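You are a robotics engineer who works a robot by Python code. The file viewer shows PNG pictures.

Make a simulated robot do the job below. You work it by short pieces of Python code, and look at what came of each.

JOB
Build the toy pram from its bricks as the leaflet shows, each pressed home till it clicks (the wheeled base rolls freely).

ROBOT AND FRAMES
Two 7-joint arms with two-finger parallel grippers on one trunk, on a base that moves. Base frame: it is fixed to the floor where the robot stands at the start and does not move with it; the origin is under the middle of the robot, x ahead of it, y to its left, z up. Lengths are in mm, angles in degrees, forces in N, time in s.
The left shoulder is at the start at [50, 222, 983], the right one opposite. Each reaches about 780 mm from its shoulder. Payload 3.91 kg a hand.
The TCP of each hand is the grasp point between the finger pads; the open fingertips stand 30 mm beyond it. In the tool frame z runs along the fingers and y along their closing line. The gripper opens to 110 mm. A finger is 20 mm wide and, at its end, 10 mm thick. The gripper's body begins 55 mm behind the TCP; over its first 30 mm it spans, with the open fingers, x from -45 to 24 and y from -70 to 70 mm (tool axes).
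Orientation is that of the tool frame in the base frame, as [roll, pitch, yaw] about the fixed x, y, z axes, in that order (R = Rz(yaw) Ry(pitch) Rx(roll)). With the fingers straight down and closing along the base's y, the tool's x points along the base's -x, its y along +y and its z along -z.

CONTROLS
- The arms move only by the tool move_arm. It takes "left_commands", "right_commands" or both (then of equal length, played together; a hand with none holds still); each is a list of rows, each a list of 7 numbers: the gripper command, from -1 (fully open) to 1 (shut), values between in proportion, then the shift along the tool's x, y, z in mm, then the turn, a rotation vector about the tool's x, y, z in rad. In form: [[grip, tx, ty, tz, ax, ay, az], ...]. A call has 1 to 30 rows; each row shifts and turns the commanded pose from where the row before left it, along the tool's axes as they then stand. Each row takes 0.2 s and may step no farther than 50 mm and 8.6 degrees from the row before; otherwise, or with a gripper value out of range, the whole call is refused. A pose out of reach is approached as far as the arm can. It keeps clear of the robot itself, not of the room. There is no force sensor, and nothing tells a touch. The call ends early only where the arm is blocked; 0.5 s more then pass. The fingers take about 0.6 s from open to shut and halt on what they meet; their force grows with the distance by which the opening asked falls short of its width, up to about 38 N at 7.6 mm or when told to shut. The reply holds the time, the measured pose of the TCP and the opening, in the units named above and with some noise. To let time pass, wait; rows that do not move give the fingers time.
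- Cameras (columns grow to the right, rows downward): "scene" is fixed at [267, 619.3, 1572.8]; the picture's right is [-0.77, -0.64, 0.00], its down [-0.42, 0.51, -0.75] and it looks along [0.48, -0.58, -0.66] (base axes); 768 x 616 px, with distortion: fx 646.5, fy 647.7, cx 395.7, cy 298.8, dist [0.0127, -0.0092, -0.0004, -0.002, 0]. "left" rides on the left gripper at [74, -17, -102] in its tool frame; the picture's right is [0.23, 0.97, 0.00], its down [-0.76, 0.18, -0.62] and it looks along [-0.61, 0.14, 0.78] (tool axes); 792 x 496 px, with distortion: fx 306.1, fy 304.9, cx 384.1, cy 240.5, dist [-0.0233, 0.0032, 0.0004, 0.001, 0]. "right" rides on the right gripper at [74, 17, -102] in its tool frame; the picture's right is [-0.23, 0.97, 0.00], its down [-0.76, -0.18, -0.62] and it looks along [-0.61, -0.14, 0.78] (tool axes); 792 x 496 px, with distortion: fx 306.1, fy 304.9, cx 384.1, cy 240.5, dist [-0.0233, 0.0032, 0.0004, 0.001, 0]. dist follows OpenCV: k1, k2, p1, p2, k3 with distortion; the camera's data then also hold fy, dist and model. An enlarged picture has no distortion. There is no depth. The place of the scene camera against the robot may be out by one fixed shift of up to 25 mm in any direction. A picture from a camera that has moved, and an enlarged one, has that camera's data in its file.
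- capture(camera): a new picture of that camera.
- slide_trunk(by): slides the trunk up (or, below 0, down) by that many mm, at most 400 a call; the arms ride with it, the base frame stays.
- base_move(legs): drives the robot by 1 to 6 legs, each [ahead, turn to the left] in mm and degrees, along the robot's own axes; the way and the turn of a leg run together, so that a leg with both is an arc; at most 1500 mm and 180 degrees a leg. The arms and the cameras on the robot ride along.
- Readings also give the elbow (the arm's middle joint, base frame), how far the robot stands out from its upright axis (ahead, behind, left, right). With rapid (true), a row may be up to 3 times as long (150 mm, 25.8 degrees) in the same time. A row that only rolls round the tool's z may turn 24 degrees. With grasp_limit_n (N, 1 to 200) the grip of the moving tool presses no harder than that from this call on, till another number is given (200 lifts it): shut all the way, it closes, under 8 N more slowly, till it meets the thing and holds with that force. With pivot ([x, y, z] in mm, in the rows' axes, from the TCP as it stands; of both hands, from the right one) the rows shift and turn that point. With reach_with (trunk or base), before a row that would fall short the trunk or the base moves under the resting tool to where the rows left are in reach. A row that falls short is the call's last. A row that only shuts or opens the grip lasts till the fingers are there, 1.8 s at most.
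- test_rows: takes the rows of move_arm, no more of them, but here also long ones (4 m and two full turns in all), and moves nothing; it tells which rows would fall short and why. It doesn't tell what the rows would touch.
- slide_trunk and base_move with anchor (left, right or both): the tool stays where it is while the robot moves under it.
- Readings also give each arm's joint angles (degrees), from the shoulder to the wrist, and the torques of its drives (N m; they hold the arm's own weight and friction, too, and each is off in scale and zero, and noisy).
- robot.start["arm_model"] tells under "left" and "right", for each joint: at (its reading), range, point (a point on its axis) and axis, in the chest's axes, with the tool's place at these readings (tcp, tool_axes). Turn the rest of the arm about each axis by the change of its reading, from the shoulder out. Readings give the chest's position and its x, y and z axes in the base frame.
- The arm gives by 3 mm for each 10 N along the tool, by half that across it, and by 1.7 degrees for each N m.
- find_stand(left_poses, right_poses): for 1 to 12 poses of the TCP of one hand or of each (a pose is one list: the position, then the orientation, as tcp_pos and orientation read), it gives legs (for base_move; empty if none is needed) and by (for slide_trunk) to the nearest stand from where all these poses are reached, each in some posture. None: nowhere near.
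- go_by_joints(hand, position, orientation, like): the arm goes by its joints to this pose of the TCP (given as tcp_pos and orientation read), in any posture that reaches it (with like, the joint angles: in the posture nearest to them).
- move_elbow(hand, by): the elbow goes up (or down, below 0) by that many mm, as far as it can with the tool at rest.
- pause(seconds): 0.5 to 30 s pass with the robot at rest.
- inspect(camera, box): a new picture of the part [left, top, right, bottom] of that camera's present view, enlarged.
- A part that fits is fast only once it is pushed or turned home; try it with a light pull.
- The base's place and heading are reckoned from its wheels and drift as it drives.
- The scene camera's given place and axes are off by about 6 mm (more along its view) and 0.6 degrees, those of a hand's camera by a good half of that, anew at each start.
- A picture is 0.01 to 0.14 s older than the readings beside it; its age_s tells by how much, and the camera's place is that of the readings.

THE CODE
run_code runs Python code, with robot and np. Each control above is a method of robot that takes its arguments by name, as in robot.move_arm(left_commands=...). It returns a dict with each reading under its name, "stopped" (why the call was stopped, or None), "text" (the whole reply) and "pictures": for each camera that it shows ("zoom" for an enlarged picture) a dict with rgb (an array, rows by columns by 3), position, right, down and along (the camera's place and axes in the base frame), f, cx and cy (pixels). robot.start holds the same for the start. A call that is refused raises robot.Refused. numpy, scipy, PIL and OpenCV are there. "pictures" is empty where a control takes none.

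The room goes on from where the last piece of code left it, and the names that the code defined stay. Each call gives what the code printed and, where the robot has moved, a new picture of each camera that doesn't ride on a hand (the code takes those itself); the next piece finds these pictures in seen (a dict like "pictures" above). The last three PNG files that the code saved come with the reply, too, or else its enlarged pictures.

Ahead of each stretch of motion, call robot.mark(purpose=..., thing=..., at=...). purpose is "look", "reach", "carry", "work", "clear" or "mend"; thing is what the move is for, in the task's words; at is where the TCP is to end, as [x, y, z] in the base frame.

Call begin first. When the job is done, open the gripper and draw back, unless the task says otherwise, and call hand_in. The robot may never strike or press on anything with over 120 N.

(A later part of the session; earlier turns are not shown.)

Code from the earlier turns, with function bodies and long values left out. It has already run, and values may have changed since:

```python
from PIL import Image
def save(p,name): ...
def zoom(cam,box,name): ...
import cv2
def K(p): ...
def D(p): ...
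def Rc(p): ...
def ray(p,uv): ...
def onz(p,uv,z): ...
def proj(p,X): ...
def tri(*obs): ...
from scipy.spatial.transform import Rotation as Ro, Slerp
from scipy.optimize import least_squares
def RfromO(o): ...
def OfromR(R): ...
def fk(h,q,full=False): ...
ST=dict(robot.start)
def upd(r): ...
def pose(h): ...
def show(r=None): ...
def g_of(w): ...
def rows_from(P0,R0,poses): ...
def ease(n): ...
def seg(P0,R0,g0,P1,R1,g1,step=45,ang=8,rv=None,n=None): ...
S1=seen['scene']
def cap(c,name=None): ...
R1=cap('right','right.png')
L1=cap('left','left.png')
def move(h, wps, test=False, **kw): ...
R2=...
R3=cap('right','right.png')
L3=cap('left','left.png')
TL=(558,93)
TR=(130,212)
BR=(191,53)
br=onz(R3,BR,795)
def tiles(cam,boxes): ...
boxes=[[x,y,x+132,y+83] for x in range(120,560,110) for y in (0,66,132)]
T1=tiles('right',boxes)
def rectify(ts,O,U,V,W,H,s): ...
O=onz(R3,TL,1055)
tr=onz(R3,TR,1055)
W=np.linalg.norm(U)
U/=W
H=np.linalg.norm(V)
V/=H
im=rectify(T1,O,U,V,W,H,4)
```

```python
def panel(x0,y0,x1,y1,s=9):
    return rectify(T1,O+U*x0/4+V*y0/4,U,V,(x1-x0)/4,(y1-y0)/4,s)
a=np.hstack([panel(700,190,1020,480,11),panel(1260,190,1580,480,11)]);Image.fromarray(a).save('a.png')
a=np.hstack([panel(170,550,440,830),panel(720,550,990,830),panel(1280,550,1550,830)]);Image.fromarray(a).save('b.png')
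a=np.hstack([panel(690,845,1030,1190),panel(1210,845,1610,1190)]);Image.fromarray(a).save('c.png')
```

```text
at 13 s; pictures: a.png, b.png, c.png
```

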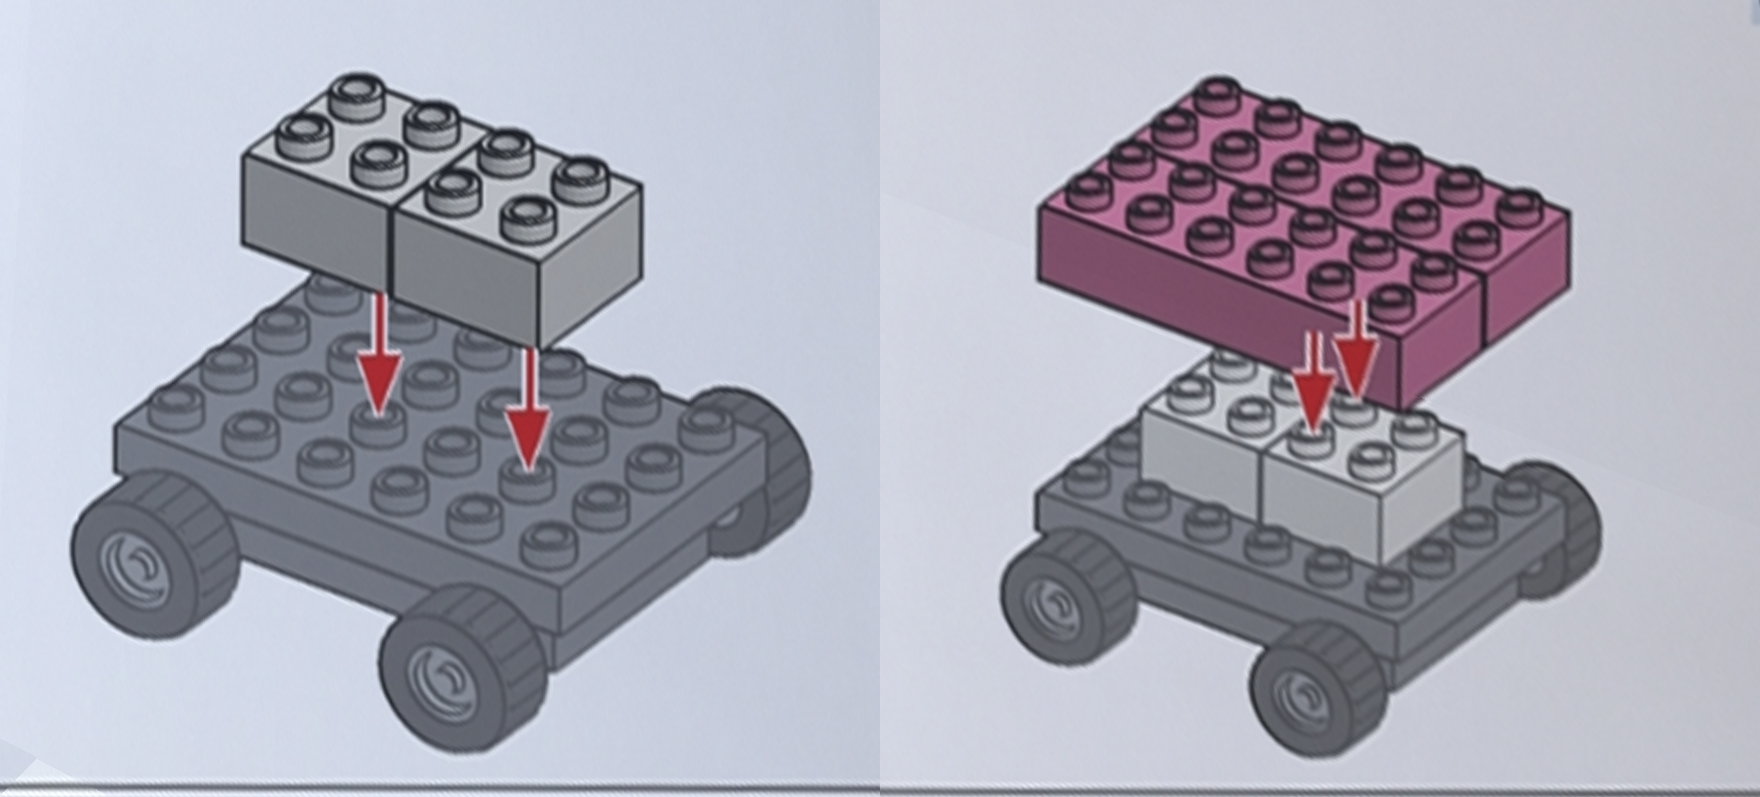

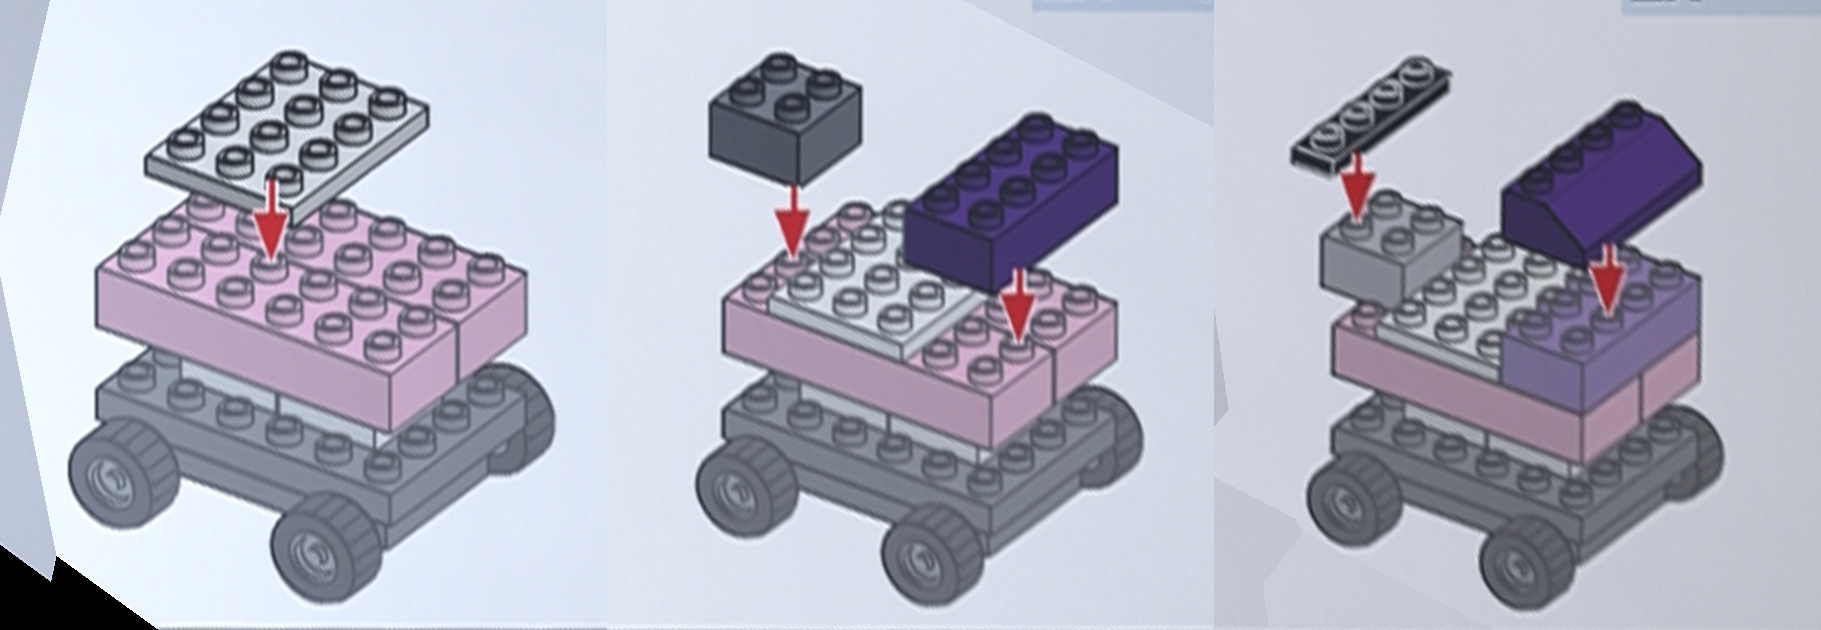

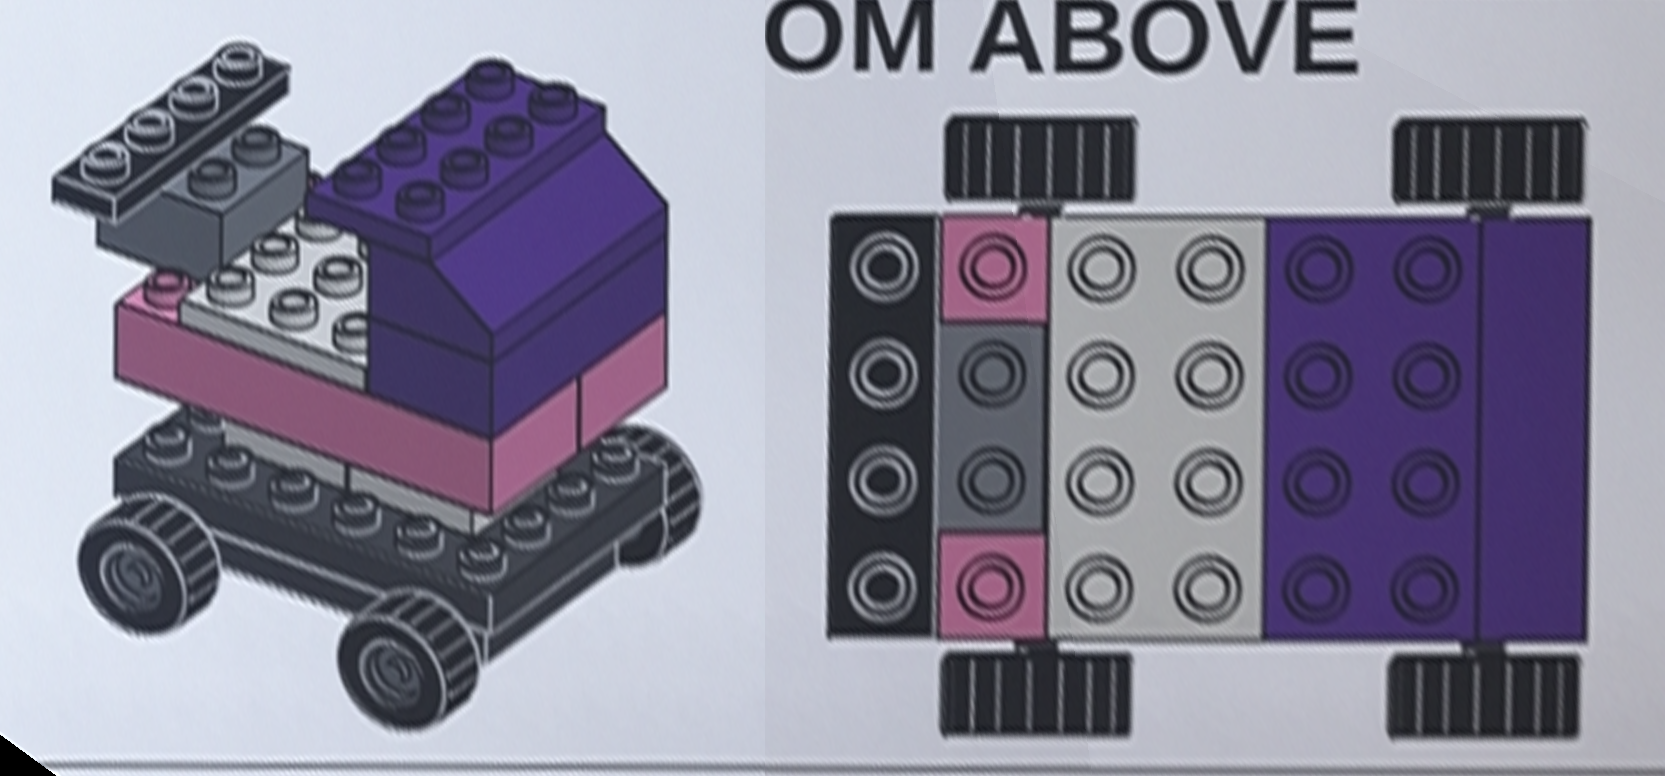

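```python
def zat(cam,ref,X,half=None,k=6):
    # zoom centred on world point X; ref = a full picture at the present pose
    u,v=proj(ref,X)[0]; H,W=ref['rgb'].shape[:2]; w,h=W/k*0.9,H/k*0.9
    x0=int(np.clip(u-w/2,0,W-w));y0=int(np.clip(v-h/2,0,H-h))
    return robot.inspect(camera=cam,box=[x0,y0,int(x0+w),int(y0+h)])['pictures']['zoom']
S3=cap('scene')
ZR={n:zat('right',R3,X) for n,X in dict(base=[745,61,825],w=[640,-90,810],g=[774,-211,810],pl=[610,130,800]).items()}
ZL={n:zat('left',L3,X) for n,X in dict(base=[745,61,825],pink=[960,370,810],black=[1040,-184,800],pb=[750,213,810]).items()}
ZS={n:zat('scene',S3,X) for n,X in dict(base=[745,61,820],pink=[960,370,810],pl=[610,130,800],pb=[750,213,810]).items()}
def grid(ps,name,cols=2):
    ims=[p['rgb'] if isinstance(p,dict) else p for p in ps]
    h=max(i.shape[0] for i in ims);w=max(i.shape[1] for i in ims)
    rows=(len(ims)+cols-1)//cols; out=np.zeros((h*rows,w*cols,3),np.uint8)
    for i,im in enumerate(ims): out[(i//cols)*h:(i//cols)*h+im.shape[0],(i%cols)*w:(i%cols)*w+im.shape[1]]=im
    Image.fromarray(out).save(name)
grid(ZR.values(),'a.png');grid(ZL.values(),'b.png');grid(ZS.values(),'c.png')
print([ (p['f'],p['rgb'].shape) for p in (ZR['base'],ZL['base'],ZS['base'])])
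```

```text
[(2046.7, (498, 792, 3)), (1943.8, (498, 792, 3)), (4318.2, (614, 768, 3))]
at 13 s; pictures: a.png, b.png, c.png
```

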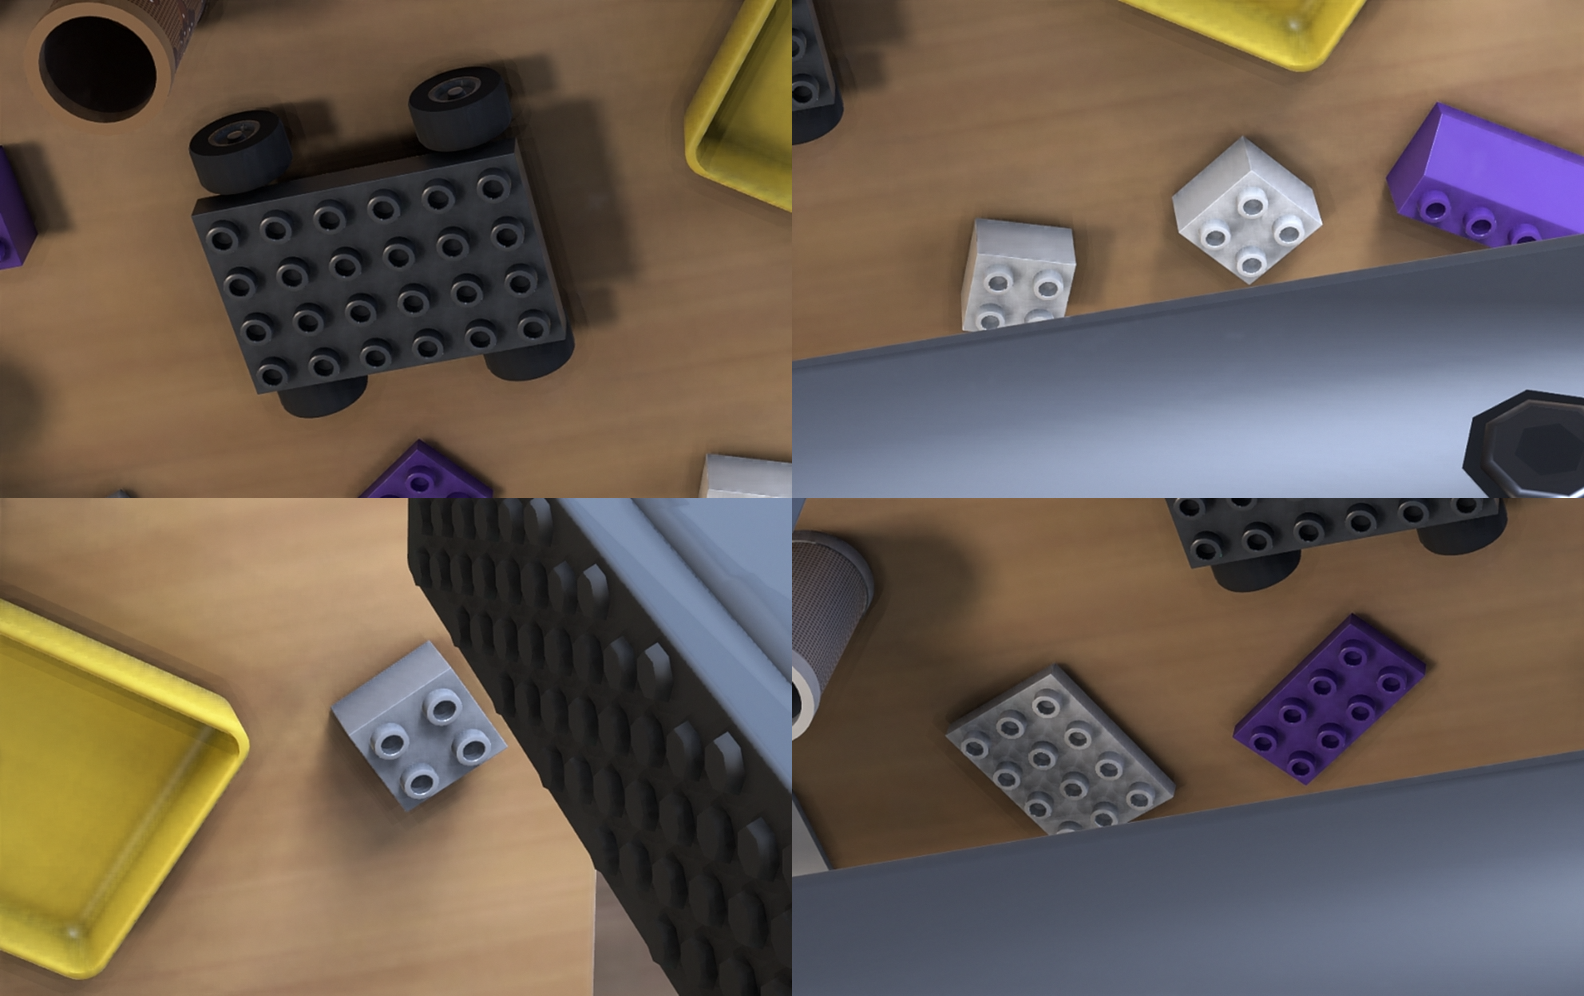

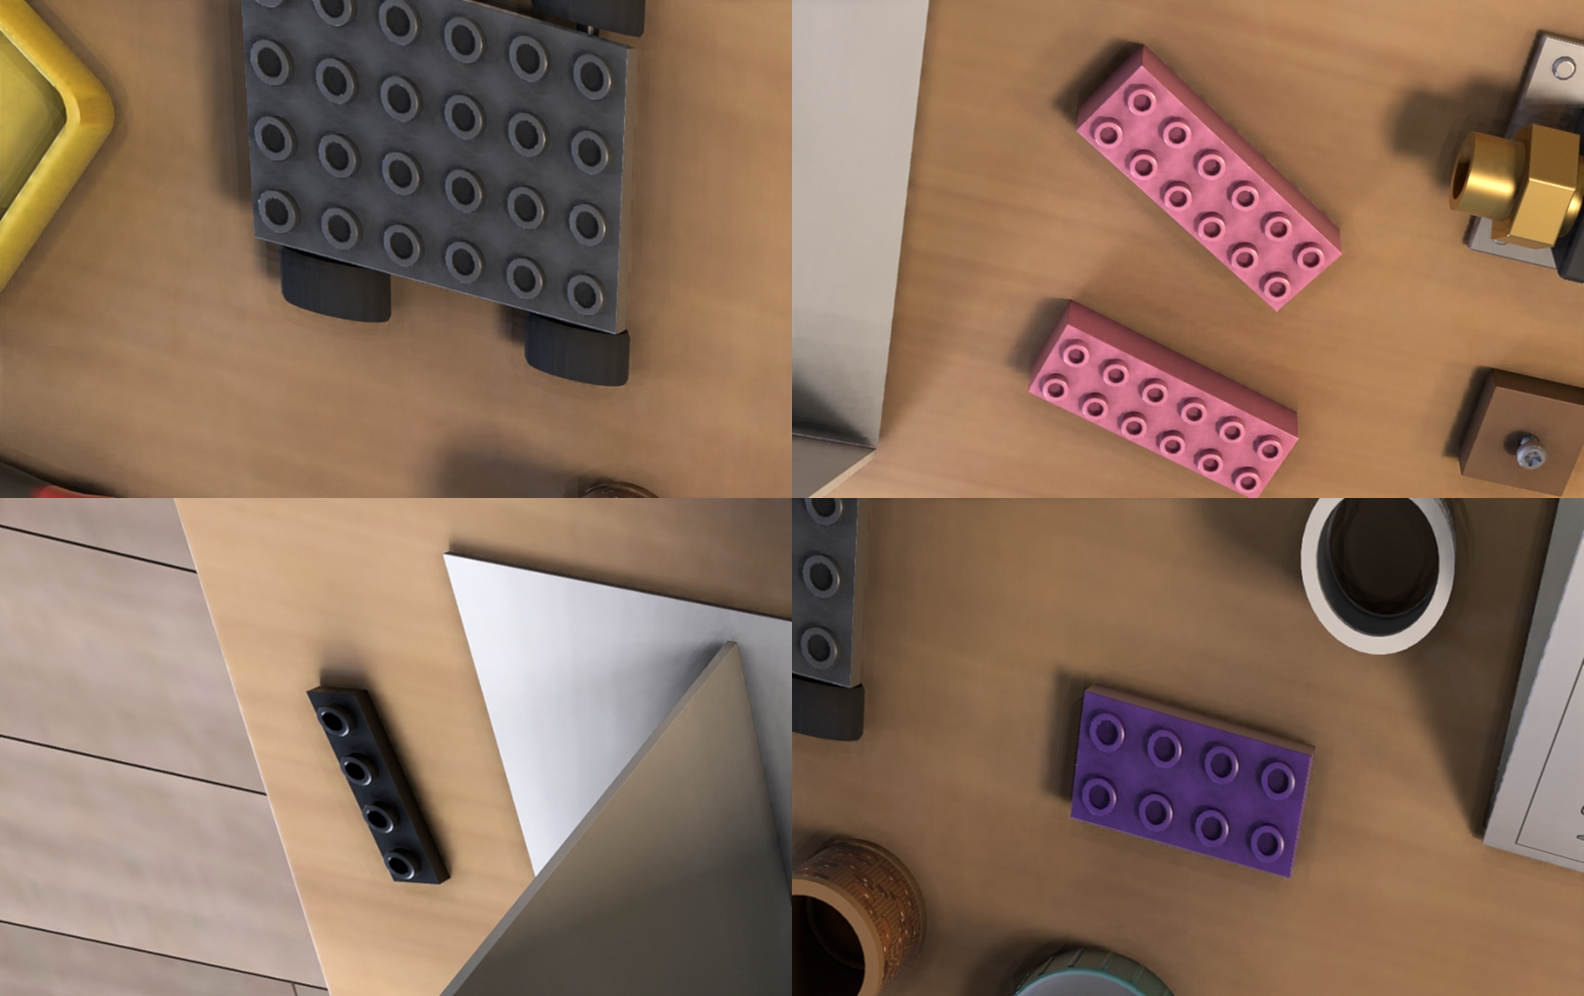

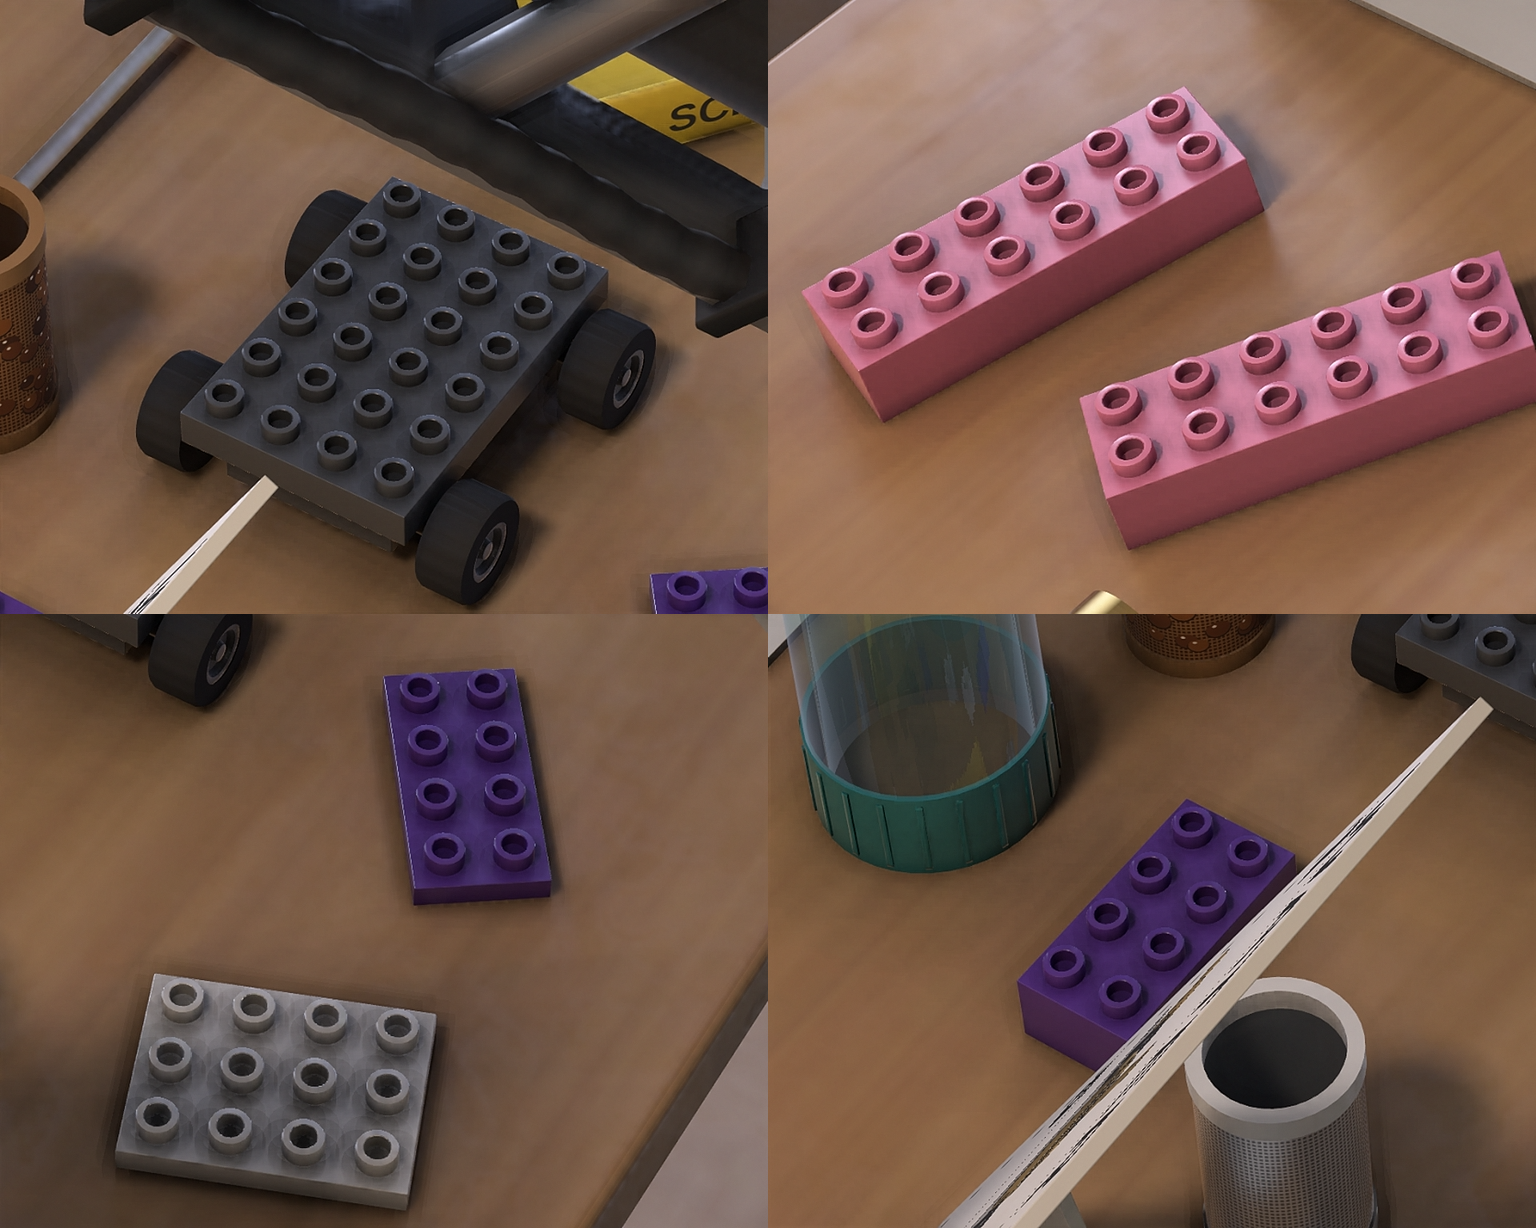

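```python
from scipy.ndimage import gaussian_filter, map_coordinates
G=dict(p=16.,sh=4.5,ro=4.7,ri=3.0,gap=0.2,hb=19.2,hp=6.4)
def Rz(a): return Ro.from_euler('z',a,degrees=True).as_matrix()
def T_(R,t): T=np.eye(4);T[:3,:3]=R;T[:3,3]=t;return T
def Txy(x,y,z,yaw): return T_(Rz(yaw),[x,y,z])
def inv(T): return np.linalg.inv(T)
def app(T,X): return np.asarray(X)@T[:3,:3].T+T[:3,3]
# part: (nx,ny,h,offset of top-face centre[,slope]) ; model = list of parts
def part(nx,ny,h,off=(0,0,0),slope=False): return dict(nx=nx,ny=ny,h=h,off=np.array(off,float),slope=slope)
def studs(pt,g=None):
    g=g or G
    return np.array([[(i-(pt['nx']-1)/2)*g['p'],(j-(pt['ny']-1)/2)*g['p'],0] for i in range(1 if pt['slope'] else pt['nx']) for j in range(pt['ny'])])+pt['off']
def samples(model,g=None,nc=20):
    g=g or G;P=[];Tn=[];kind=[]
    a=np.arange(nc)*2*np.pi/nc;c=np.c_[np.cos(a),np.sin(a),0*a];t=np.c_[-np.sin(a),np.cos(a),0*a]
    for pt in model:
        for s in studs(pt,g):
            for k,r in((0,g['ri']),(1,g['ro'])):
                P.append(s+c*r+[0,0,g['sh']]);Tn.append(t);kind+=[k]*nc
        hx=pt['nx']*g['p']/2-g['gap']/2;hy=pt['ny']*g['p']/2-g['gap']/2;h=g[pt['h']] if isinstance(pt['h'],str) else pt['h']
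        def line(A,B,k,n):
            A=np.array(A,float);B=np.array(B,float);s=(np.arange(n)+1)/(n+1)
            P.append(A+(B-A)*s[:,None]+pt['off']);Tn.append(np.tile((B-A)/np.linalg.norm(B-A),(n,1)));kind.extend([k]*n)
        cs=[(-hx,-hy),(hx,-hy),(hx,hy),(-hx,hy)]
        ct=[(-hx,-hy),(0,-hy),(0,hy),(-hx,hy)] if pt['slope'] else cs
        for i in range(4):
            n=10*(pt['nx'] if i%2==0 else pt['ny'])
            line(ct[i]+(0,),ct[(i+1)%4]+(0,),2,n);line(cs[i]+(-h,),cs[(i+1)%4]+(-h,),3,n)
            if not(pt['slope'] and i in(1,2)): line(cs[i]+(0,),cs[i]+(-h,),4,10 if pt['h']=='hb' else 3)
    return np.vstack(P),np.vstack(Tn),np.array(kind)
def box_hit(P,Dv,lo,hi):
    with np.errstate(divide='ignore',invalid='ignore'):
        t1=(lo-P)/Dv;t2=(hi-P)/Dv
    tn=np.minimum(t1,t2).max(1);tf=np.maximum(t1,t2).min(1)
    return (tf>np.maximum(tn,0))&(tn<1)
def occl(model,P,C,g=None,m=-0.05):
    g=g or G;Dv=C-P;hid=np.zeros(len(P),bool)
    for pt in model:
        h=g[pt['h']] if isinstance(pt['h'],str) else pt['h']
        hx=pt['nx']*g['p']/2-g['gap']/2+m;hy=pt['ny']*g['p']/2-g['gap']/2+m
        hid|=box_hit(P,Dv,pt['off']+[-hx,-hy,-h-m],pt['off']+[hx,hy,m])
        for s in studs(pt,g):
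            t0=np.clip((s[2]-P[:,2])/Dv[:,2],0,1);t1=np.clip((s[2]+g['sh']-0.05-P[:,2])/Dv[:,2],0,1)
            d2=Dv[:,:2];tc=np.clip(((s[:2]-P[:,:2])*d2).sum(1)/((d2*d2).sum(1)+1e-9),np.minimum(t0,t1),np.maximum(t0,t1))
            hid|=(t1>t0)&(np.linalg.norm(P[:,:2]+d2*tc[:,None]-s[:2],axis=1)<g['ro']+0.4)
    return hid
def pj(p,X):
    if 'dist' in p: return proj(p,X)
    if '_R' not in p: p['_R']=Rc(p)
    Xc=(X-p['position'])@p['_R'].T
    return np.c_[p['f']*Xc[:,0]/Xc[:,2]+p['cx'],p['f']*Xc[:,1]/Xc[:,2]+p['cy']]
def grads(p,s):
    key='_g%g'%s
    if key not in p:
        im=np.sqrt(p['rgb'].astype(np.float32)+4)
        p[key]=(np.stack([gaussian_filter(im[...,c],s,order=(0,1)) for c in range(3)],-1),np.stack([gaussian_filter(im[...,c],s,order=(1,0)) for c in range(3)],-1))
    return p[key]
def gsample(p,s,uv,n):
    gx,gy=grads(p,s);sh=uv.shape[:-1]
    u=uv[...,0].astype(np.float32).reshape(sh[0],-1);v=uv[...,1].astype(np.float32).reshape(sh[0],-1)
    a=cv2.remap(gx,u,v,cv2.INTER_LINEAR).reshape(sh+(3,));b=cv2.remap(gy,u,v,cv2.INTER_LINEAR).reshape(sh+(3,))
    return np.linalg.norm(a*n[...,0:1]+b*n[...,1:2],axis=-1)
def visible(p,model,T,P,others=(),g=None):
    C=app(inv(T),p['position']);ok=~occl(model,P,C,g);W=app(T,P);uv=pj(p,W);H,Wd=p['rgb'].shape[:2]
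    ok&=(uv[:,0]>4)&(uv[:,0]<Wd-5)&(uv[:,1]>4)&(uv[:,1]<H-5)
    for mo,To in others:
        ok&=~occl(mo,app(inv(To),W),app(inv(To),p['position']),g,m=0.8)
    if 'boxes' in p:
        for Tb,lo,hi in p['boxes']:
            Q=app(inv(Tb),W);ok&=~box_hit(Q,app(inv(Tb),p['position'])-Q,np.array(lo),np.array(hi))
    return ok
def normals(p,W,Tw):
    uv=pj(p,W);d=pj(p,W+0.05*Tw)-uv;d/=np.linalg.norm(d,axis=1)[:,None]+1e-12
    return uv,np.c_[-d[:,1],d[:,0]]
def coarse(ps,model,T,rng=8,yr=6,st=0.8,ys=2,others=(),zs=(0,)):
    P,Tn,k=samples(model,nc=12);best=(-1,None)
    xs=np.arange(-rng,rng+1e-6,st);dx,dy=[a.ravel() for a in np.meshgrid(xs,xs)]
    for dz in zs:
      for a in np.arange(-yr,yr+1e-6,ys):
        Ta=T@Txy(0,0,dz,a);sc=np.zeros(len(dx))
        for p in ps:
            ok=visible(p,model,Ta,P,others)
            if ok.sum()<5: continue
            W=app(Ta,P[ok]);uv,n=normals(p,W,Tn[ok]@Ta[:3,:3].T)
            Jx=pj(p,W+Ta[:3,0])-uv;Jy=pj(p,W+Ta[:3,1])-uv
            U_=uv[None]+dx[:,None,None]*Jx[None]+dy[:,None,None]*Jy[None]
            s=max(1.,round(np.linalg.norm(Jx,axis=1).mean()*0.35*2)/2)
            sc+=np.sqrt(gsample(p,s,U_,n[None])).sum(1)
        i=sc.argmax()
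        if sc[i]>best[0]: best=(sc[i],Ta@Txy(dx[i],dy[i],0,0))
    return best[1]
def matches(p,model,T,rmm,others=(),g=None,kinds=(0,1,2,3,4)):
    P,Tn,k=samples(model,g);ok=visible(p,model,T,P,others,g)&np.isin(k,kinds);idx=np.where(ok)[0]
    if len(idx)<3: return idx[:0],np.zeros((0,2)),np.zeros((0,2)),np.zeros(0),1.
    W=app(T,P[idx]);uv,n=normals(p,W,Tn[idx]@T[:3,:3].T)
    sc=p['f']/np.linalg.norm(T[:3,3]-p['position']);r=max(rmm*sc,1.5)
    ts=np.linspace(-r,r,25);Gv=gsample(p,1.0,uv[:,None]+ts[None,:,None]*n[:,None],n[:,None])
    pk=np.zeros_like(Gv);pk[:,1:-1]=np.where((Gv[:,1:-1]>=Gv[:,:-2])&(Gv[:,1:-1]>Gv[:,2:]),Gv[:,1:-1],0)
    j=(pk*np.exp(-(ts/r)**2)).argmax(1);ii=np.arange(len(j));w=pk[ii,j];j=np.clip(j,1,23)
    # centroid of the peak
    wt=np.clip(Gv-0.7*w[:,None],0,None)*(abs(ts[None]-ts[j][:,None])<1.6);t=(wt*ts).sum(1)/(wt.sum(1)+1e-9)
    good=w>0.06
    return idx[good],(uv+n*t[:,None])[good],n[good],np.sqrt(np.minimum(w[good],0.5)/0.5),sc
def dT(x): return T_(Ro.from_rotvec(np.array(x[3:6])/50.).as_matrix(),x[:3])
def fit(ps,model,T,dof=(0,1,2,5),others=(),sched=(0.9,0.7,0.5,0.35,0.3),kinds=(0,1,2,3,4),info=None):
    P,Tn,k=samples(model);dof=list(dof)
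    for rmm in sched:
        ms=[matches(p,model,T,rmm,others,kinds=kinds) for p in ps]
        def f(y):
            x=np.zeros(6);x[dof]=y;Tx=T@dT(x)
            return np.concatenate([((pj(p,app(Tx,P[m[0]]))-m[1])*m[2]).sum(1)*m[3]/m[4] for p,m in zip(ps,ms) if len(m[0])])
        s=least_squares(f,np.zeros(len(dof)),loss='cauchy',f_scale=rmm*0.3)
        x=np.zeros(6);x[dof]=s.x;T=T@dT(x)
    if info is not None: info.update(n=len(s.fun),rms=float(np.sqrt(np.mean(s.fun**2))),ms=ms)
    return T
def overlay(p,items,others=True):
    im=(255*(p['rgb']/255.)**0.7).astype(np.uint8).copy()
    for i,(model,T) in enumerate(items):
        P,Tn,k=samples(model);ok=visible(p,model,T,P,[o for j,o in enumerate(items) if j!=i] if others else ())
        for u,v in pj(p,app(T,P[ok])): cv2.circle(im,(int(round(u*8)),int(round(v*8))),7,[(0,255,0),(0,255,255),(255,255,0)][i%3],-1,cv2.LINE_AA,3)
    return im
def desc(T): 
    e=OfromR(T[:3,:3]); return 'xyz %s tilt %.2f %.2f yaw %.2f'%(T[:3,3].round(2),e[0],e[1],e[2])
def init2(p,uvA,uvB,A,B,z):
    # two stud-top pixels with their model xy; z = top face height
    a=onz(p,uvA,z+G['sh']);b=onz(p,uvB,z+G['sh']);A=np.array(A,float);B=np.array(B,float)
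    yaw=np.degrees(np.arctan2(*(b-a)[1::-1])-np.arctan2(*(B-A)[::-1]));sc=np.linalg.norm(b-a)/np.linalg.norm(B-A)
    t=(a+b)/2-Rz(yaw)@np.r_[(A+B)/2,0];print('scale',round(sc,3));return Txy(t[0],t[1],z,yaw)
MB=[part(6,4,9.6)];MP=[part(6,2,'hb')];M22=[part(2,2,'hb')];M24=[part(2,4,'hb')];MP34=[part(3,4,'hp')];MP24=[part(2,4,'hp')];MP14=[part(1,4,'hp')];MSL=[part(2,4,'hb',slope=True)]
Tb_s=init2(ZS['base'],(401,192),(394,473),(-40,-24),(40,24),822)
Tb_r=init2(ZR['base'],(493,186),(272,375),(-40,-24),(40,24),822)
Tb_l=init2(ZL['base'],(276,212),(592,76),(-40,-24),(40,24),822)
Tp_s=init2(ZS['pink'],(1167-768,108),(874-768,324),(-40,-8),(40,8),812)
for T in(Tb_s,Tb_r,Tb_l,Tp_s):print(desc(T))
print(tri((ZS['base'],(401,192)),(ZR['base'],(493,186)),(ZL['base'],(276,212))),tri((ZS['base'],(394,473)),(ZR['base'],(272,375)),(ZL['base'],(592,76))))
```

```text
scale 1.001
scale 1.013
scale 1.027
scale 0.986
xyz [735.67  69.42 822.  ] tilt 0.00 0.00 yaw 98.14
xyz [737.51  69.11 822.  ] tilt 0.00 0.00 yaw 97.97
xyz [741.29  67.86 822.  ] tilt 0.00 0.00 yaw 97.78
xyz [1001.67  374.34  812.  ] tilt 0.00 0.00 yaw 82.57
(array([768.3,  31.6, 826.2]), [2.5, 1.3, 3.1]) (array([708.7, 105.3, 826.3]), [2.1, 1.0, 2.6])
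at 13 s; pictures: none, as the robot has not moved
```

```python
def fitG(items,keys,sched=(0.9,0.6,0.4,0.3,0.3)):
    g=dict(G);Ts=[it[2] for it in items]
    for rmm in sched:
        ms=[matches(it[0],it[1],T,rmm,g=g) for it,T in zip(items,Ts)]
        def f(y):
            gg=dict(g);gg.update(zip(keys,y[:len(keys)]));r=[]
            for i,(it,T,m) in enumerate(zip(items,Ts,ms)):
                P=samples(it[1],gg)[0];Tx=T@dT(y[len(keys)+6*i:len(keys)+6*i+6])
                r.append(((pj(it[0],app(Tx,P[m[0]]))-m[1])*m[2]).sum(1)*m[3]/m[4])
                r.append(y[len(keys)+6*i+3:len(keys)+6*i+5]*0.3)
            return np.concatenate(r)
        s=least_squares(f,np.r_[[g[k] for k in keys],np.zeros(6*len(items))],loss='cauchy',f_scale=rmm*0.3)
        g.update(zip(keys,s.x[:len(keys)]));Ts=[T@dT(s.x[len(keys)+6*i:len(keys)+6*i+6]) for i,T in enumerate(Ts)]
    print({k:round(float(v),2) for k,v in g.items()},np.sqrt(np.mean(s.fun**2)));return g,Ts
def initz(p,uvA,uvB,A,B):
    a=onz(p,uvA,800);b=onz(p,uvB,800);sc=np.linalg.norm(b-a)/np.linalg.norm(np.array(B)-A)
    z=p['position'][2]-(p['position'][2]-800)/sc-G['sh'];return init2(p,uvA,uvB,A,B,z)
its=[(ZS['pink'],MP,initz(ZS['pink'],(1167-768,108),(874-768,324),(-40,-8),(40,8))),
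 (ZS['pink'],MP,initz(ZS['pink'],(1473-768,275),(1132-768,453),(-40,-8),(40,8))),
 (ZS['pl'],MP24,initz(ZS['pl'],(420,688-614),(514,845-614),(8,-24),(-8,24))),
 (ZS['pl'],MP34,initz(ZS['pl'],(183,995-614),(376,1148-614),(-16,-24),(16,24))),
 (ZS['base'],MB,initz(ZS['base'],(401,192),(394,473),(-40,-24),(40,24))),
 (ZR['base'],MB,initz(ZR['base'],(493,186),(272,375),(-40,-24),(40,24)))]
for it in its: print(desc(it[2]))
grid([overlay(it[0],[(it[1],it[2])]) for it in its],'a.png')
```

```text
scale 1.0
scale 1.0
scale 1.0
scale 1.0
scale 1.0
scale 1.0
xyz [1012.43  370.75  800.92] tilt 0.00 0.00 yaw 82.57
xyz [925.9  354.98 799.93] tilt 0.00 0.00 yaw 67.19
xyz [627.41  77.32 788.08] tilt 0.00 0.00 yaw 43.85
xyz [609.9  168.95 783.24] tilt 0.00 0.00 yaw 119.33
xyz [735.2   69.98 822.75] tilt 0.00 0.00 yaw 98.14
xyz [741.35  67.87 828.49] tilt 0.00 0.00 yaw 97.97
at 13 s; pictures: a.png
```

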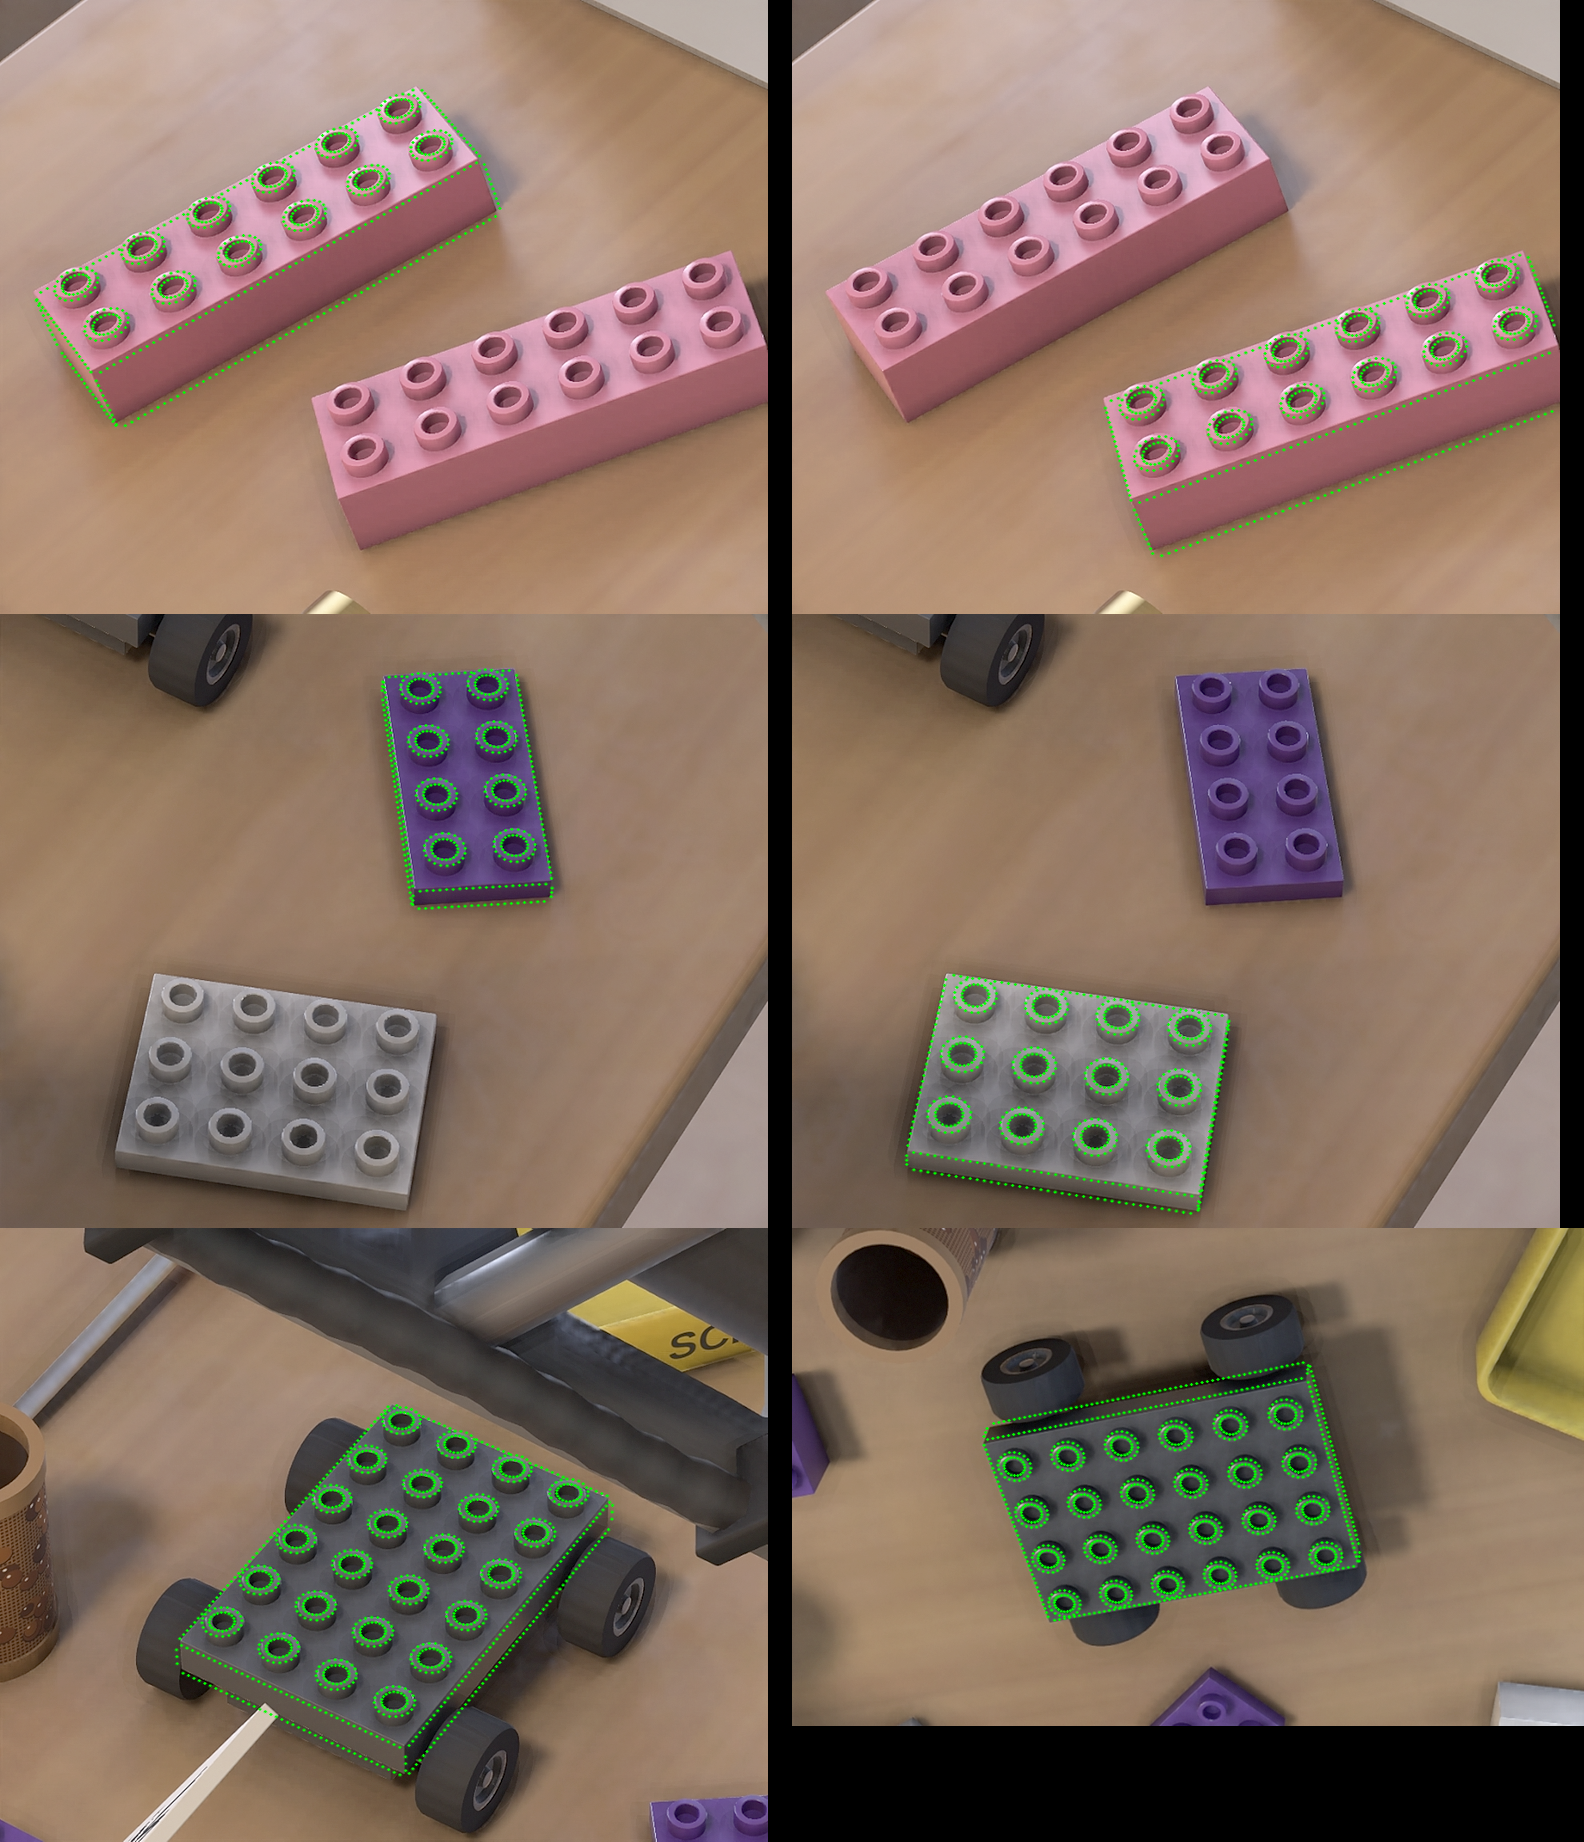

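```python
G.update(sh=4.0,hbase=11.)
MB=[part(6,4,'hbase')]
its=[(p,(MB if m[0]['nx']==6 and m[0]['ny']==4 else m),T@Txy(0,0,0.5,0)) for p,m,T in its]
g,Ts=fitG(its,['sh','ro','ri','gap','hb','hp','hbase'],sched=(1.0,0.9,0.6,0.4,0.3,0.3))
G.update({k:float(v) for k,v in g.items()})
for T in Ts: print(desc(T))
ims=[overlay(it[0],[(it[1],T)]) for it,T in zip(its,Ts)]
grid([cv2.resize(ims[0][200:440,20:320],None,fx=2.6,fy=2.6),cv2.resize(ims[3][350:590,100:400],None,fx=2.6,fy=2.6),cv2.resize(ims[4][330:570,170:470],None,fx=2.6,fy=2.6),cv2.resize(ims[5][120:360,300:600],None,fx=2.6,fy=2.6)],'a.png')
```

```text
{'p': 16.0, 'sh': 4.18, 'ro': 4.63, 'ri': 2.94, 'gap': 0.48, 'hb': 20.27, 'hp': 5.95, 'hbase': 9.93} 0.07355877479067253
xyz [1017.56  369.45  796.9 ] tilt -0.19 0.29 yaw 81.81
xyz [929.5  353.85 797.51] tilt -0.21 0.20 yaw 66.70
xyz [626.67  78.56 790.51] tilt 0.15 0.32 yaw 43.97
xyz [608.93 170.24 786.07] tilt 0.04 0.31 yaw 119.72
xyz [742.57  61.42 811.42] tilt -0.02 0.37 yaw 97.98
xyz [740.46  68.11 828.44] tilt -0.28 0.06 yaw 97.96
at 13 s; pictures: a.png
```

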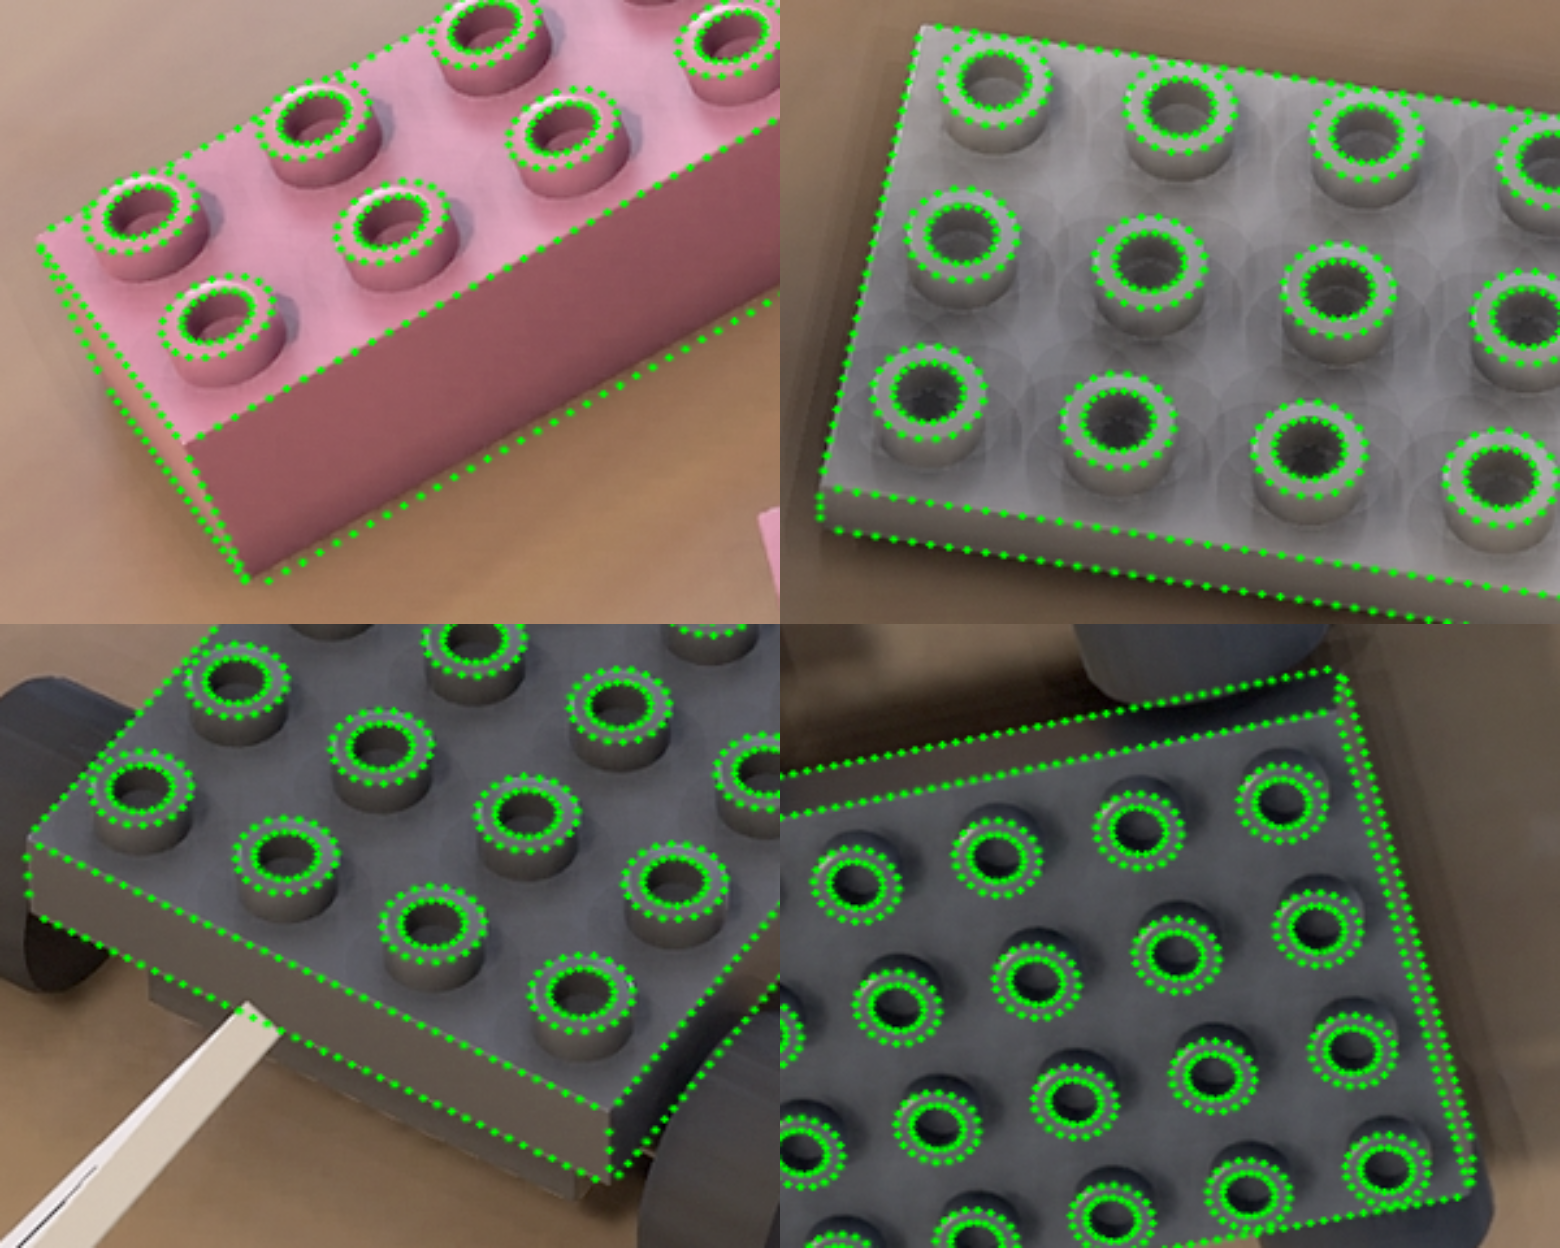

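```python
G.update(hb=18.3,hp=6.0,hbase=9.6)
its=[(it[0],it[1],T) for it,T in zip(its,Ts)]
g,Ts=fitG(its,['sh','ro','ri','gap','hb','hp','hbase'],sched=(0.7,0.6,0.4,0.3,0.3))
G.update({k:float(v) for k,v in g.items()})
for T in Ts: print(desc(T))
ims=[overlay(it[0],[(it[1],T)]) for it,T in zip(its,Ts)]
grid([cv2.resize(ims[0][200:440,20:320],None,fx=2.6,fy=2.6),cv2.resize(ims[1][340:580,290:590],None,fx=2.6,fy=2.6)],'a.png')
Tl=fit([ZL['base']],MB,initz(ZL['base'],(276,212),(592,76),(-40,-24),(40,24)),dof=range(6));print('L base',desc(Tl))
Tl=fit([ZL['pb']],M24,initz(ZL['pb'],(1107-792,732-498),(1268-792,843-498),(8,-24),(-8,24)),dof=range(6));print('L pb',desc(Tl))
Tl=fit([ZL['pink']],MP,initz(ZL['pink'],(1108-792,133),(1311-792,258),(-40,-8),(40,8)),dof=range(6));print('L pink near',desc(Tl))
Tl=fit([ZL['pink']],MP,initz(ZL['pink'],(1055-792,387),(1270-792,447),(-40,-8),(40,8)),dof=range(6));print('L pink far',desc(Tl))
Tl=fit([ZL['black']],MP14,initz(ZL['black'],(331,718-498),(401,862-498),(0,-24),(0,24)));print('L black',desc(Tl))
Tl=fit([ZR['g']],M22,initz(ZR['g'],(389,742-498),(473,748-498),(-8,-8),(8,8)));print('R grey',desc(Tl))
Tl=fit([ZR['w']],M22,initz(ZR['w'],(1214-792,237),(1290-792,233),(-8,-8),(8,8)));print('R white2',desc(Tl))
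Tl=fit([ZR['pl']],MP24,initz(ZR['pl'],(1353-792,656-498),(1301-792,767-498),(8,-24),(-8,24)));print('R pplate',desc(Tl))
```

```text
{'p': 16.0, 'sh': 4.18, 'ro': 4.63, 'ri': 2.94, 'gap': 0.48, 'hb': 19.05, 'hp': 5.95, 'hbase': 9.93} 0.07260437325201653
xyz [1017.59  369.44  796.87] tilt -0.20 0.30 yaw 81.80
xyz [929.49 353.86 797.51] tilt -0.21 0.20 yaw 66.71
xyz [626.68  78.56 790.51] tilt 0.15 0.32 yaw 43.97
xyz [608.93 170.24 786.06] tilt 0.04 0.31 yaw 119.72
xyz [742.57  61.41 811.41] tilt -0.02 0.37 yaw 97.98
xyz [740.46  68.11 828.44] tilt -0.28 0.06 yaw 97.96
scale 1.0
L base xyz [739.03  72.12 837.16] tilt -0.39 -0.33 yaw 97.67
scale 1.0
L pb xyz [755.83 214.75 825.77] tilt 0.48 0.31 yaw -29.82
scale 1.0
L pink near xyz [928.11 363.57 826.65] tilt -0.28 -0.57 yaw 66.41
scale 1.0
L pink far xyz [1018.11  380.06  819.55] tilt -1.22 -0.54 yaw 81.55
scale 1.0
L black xyz [1049.52 -187.84  811.9 ] tilt 0.00 0.00 yaw -71.14
scale 1.0
R grey xyz [ 781.4  -214.82  817.31] tilt 0.00 0.00 yaw -144.04
scale 1.0
R white2 xyz [ 651.16 -107.93  813.92] tilt 0.00 0.00 yaw -135.09
scale 1.0
R pplate xyz [626.88  82.18 801.39] tilt 0.00 0.00 yaw 43.94
at 13 s; pictures: a.png
```

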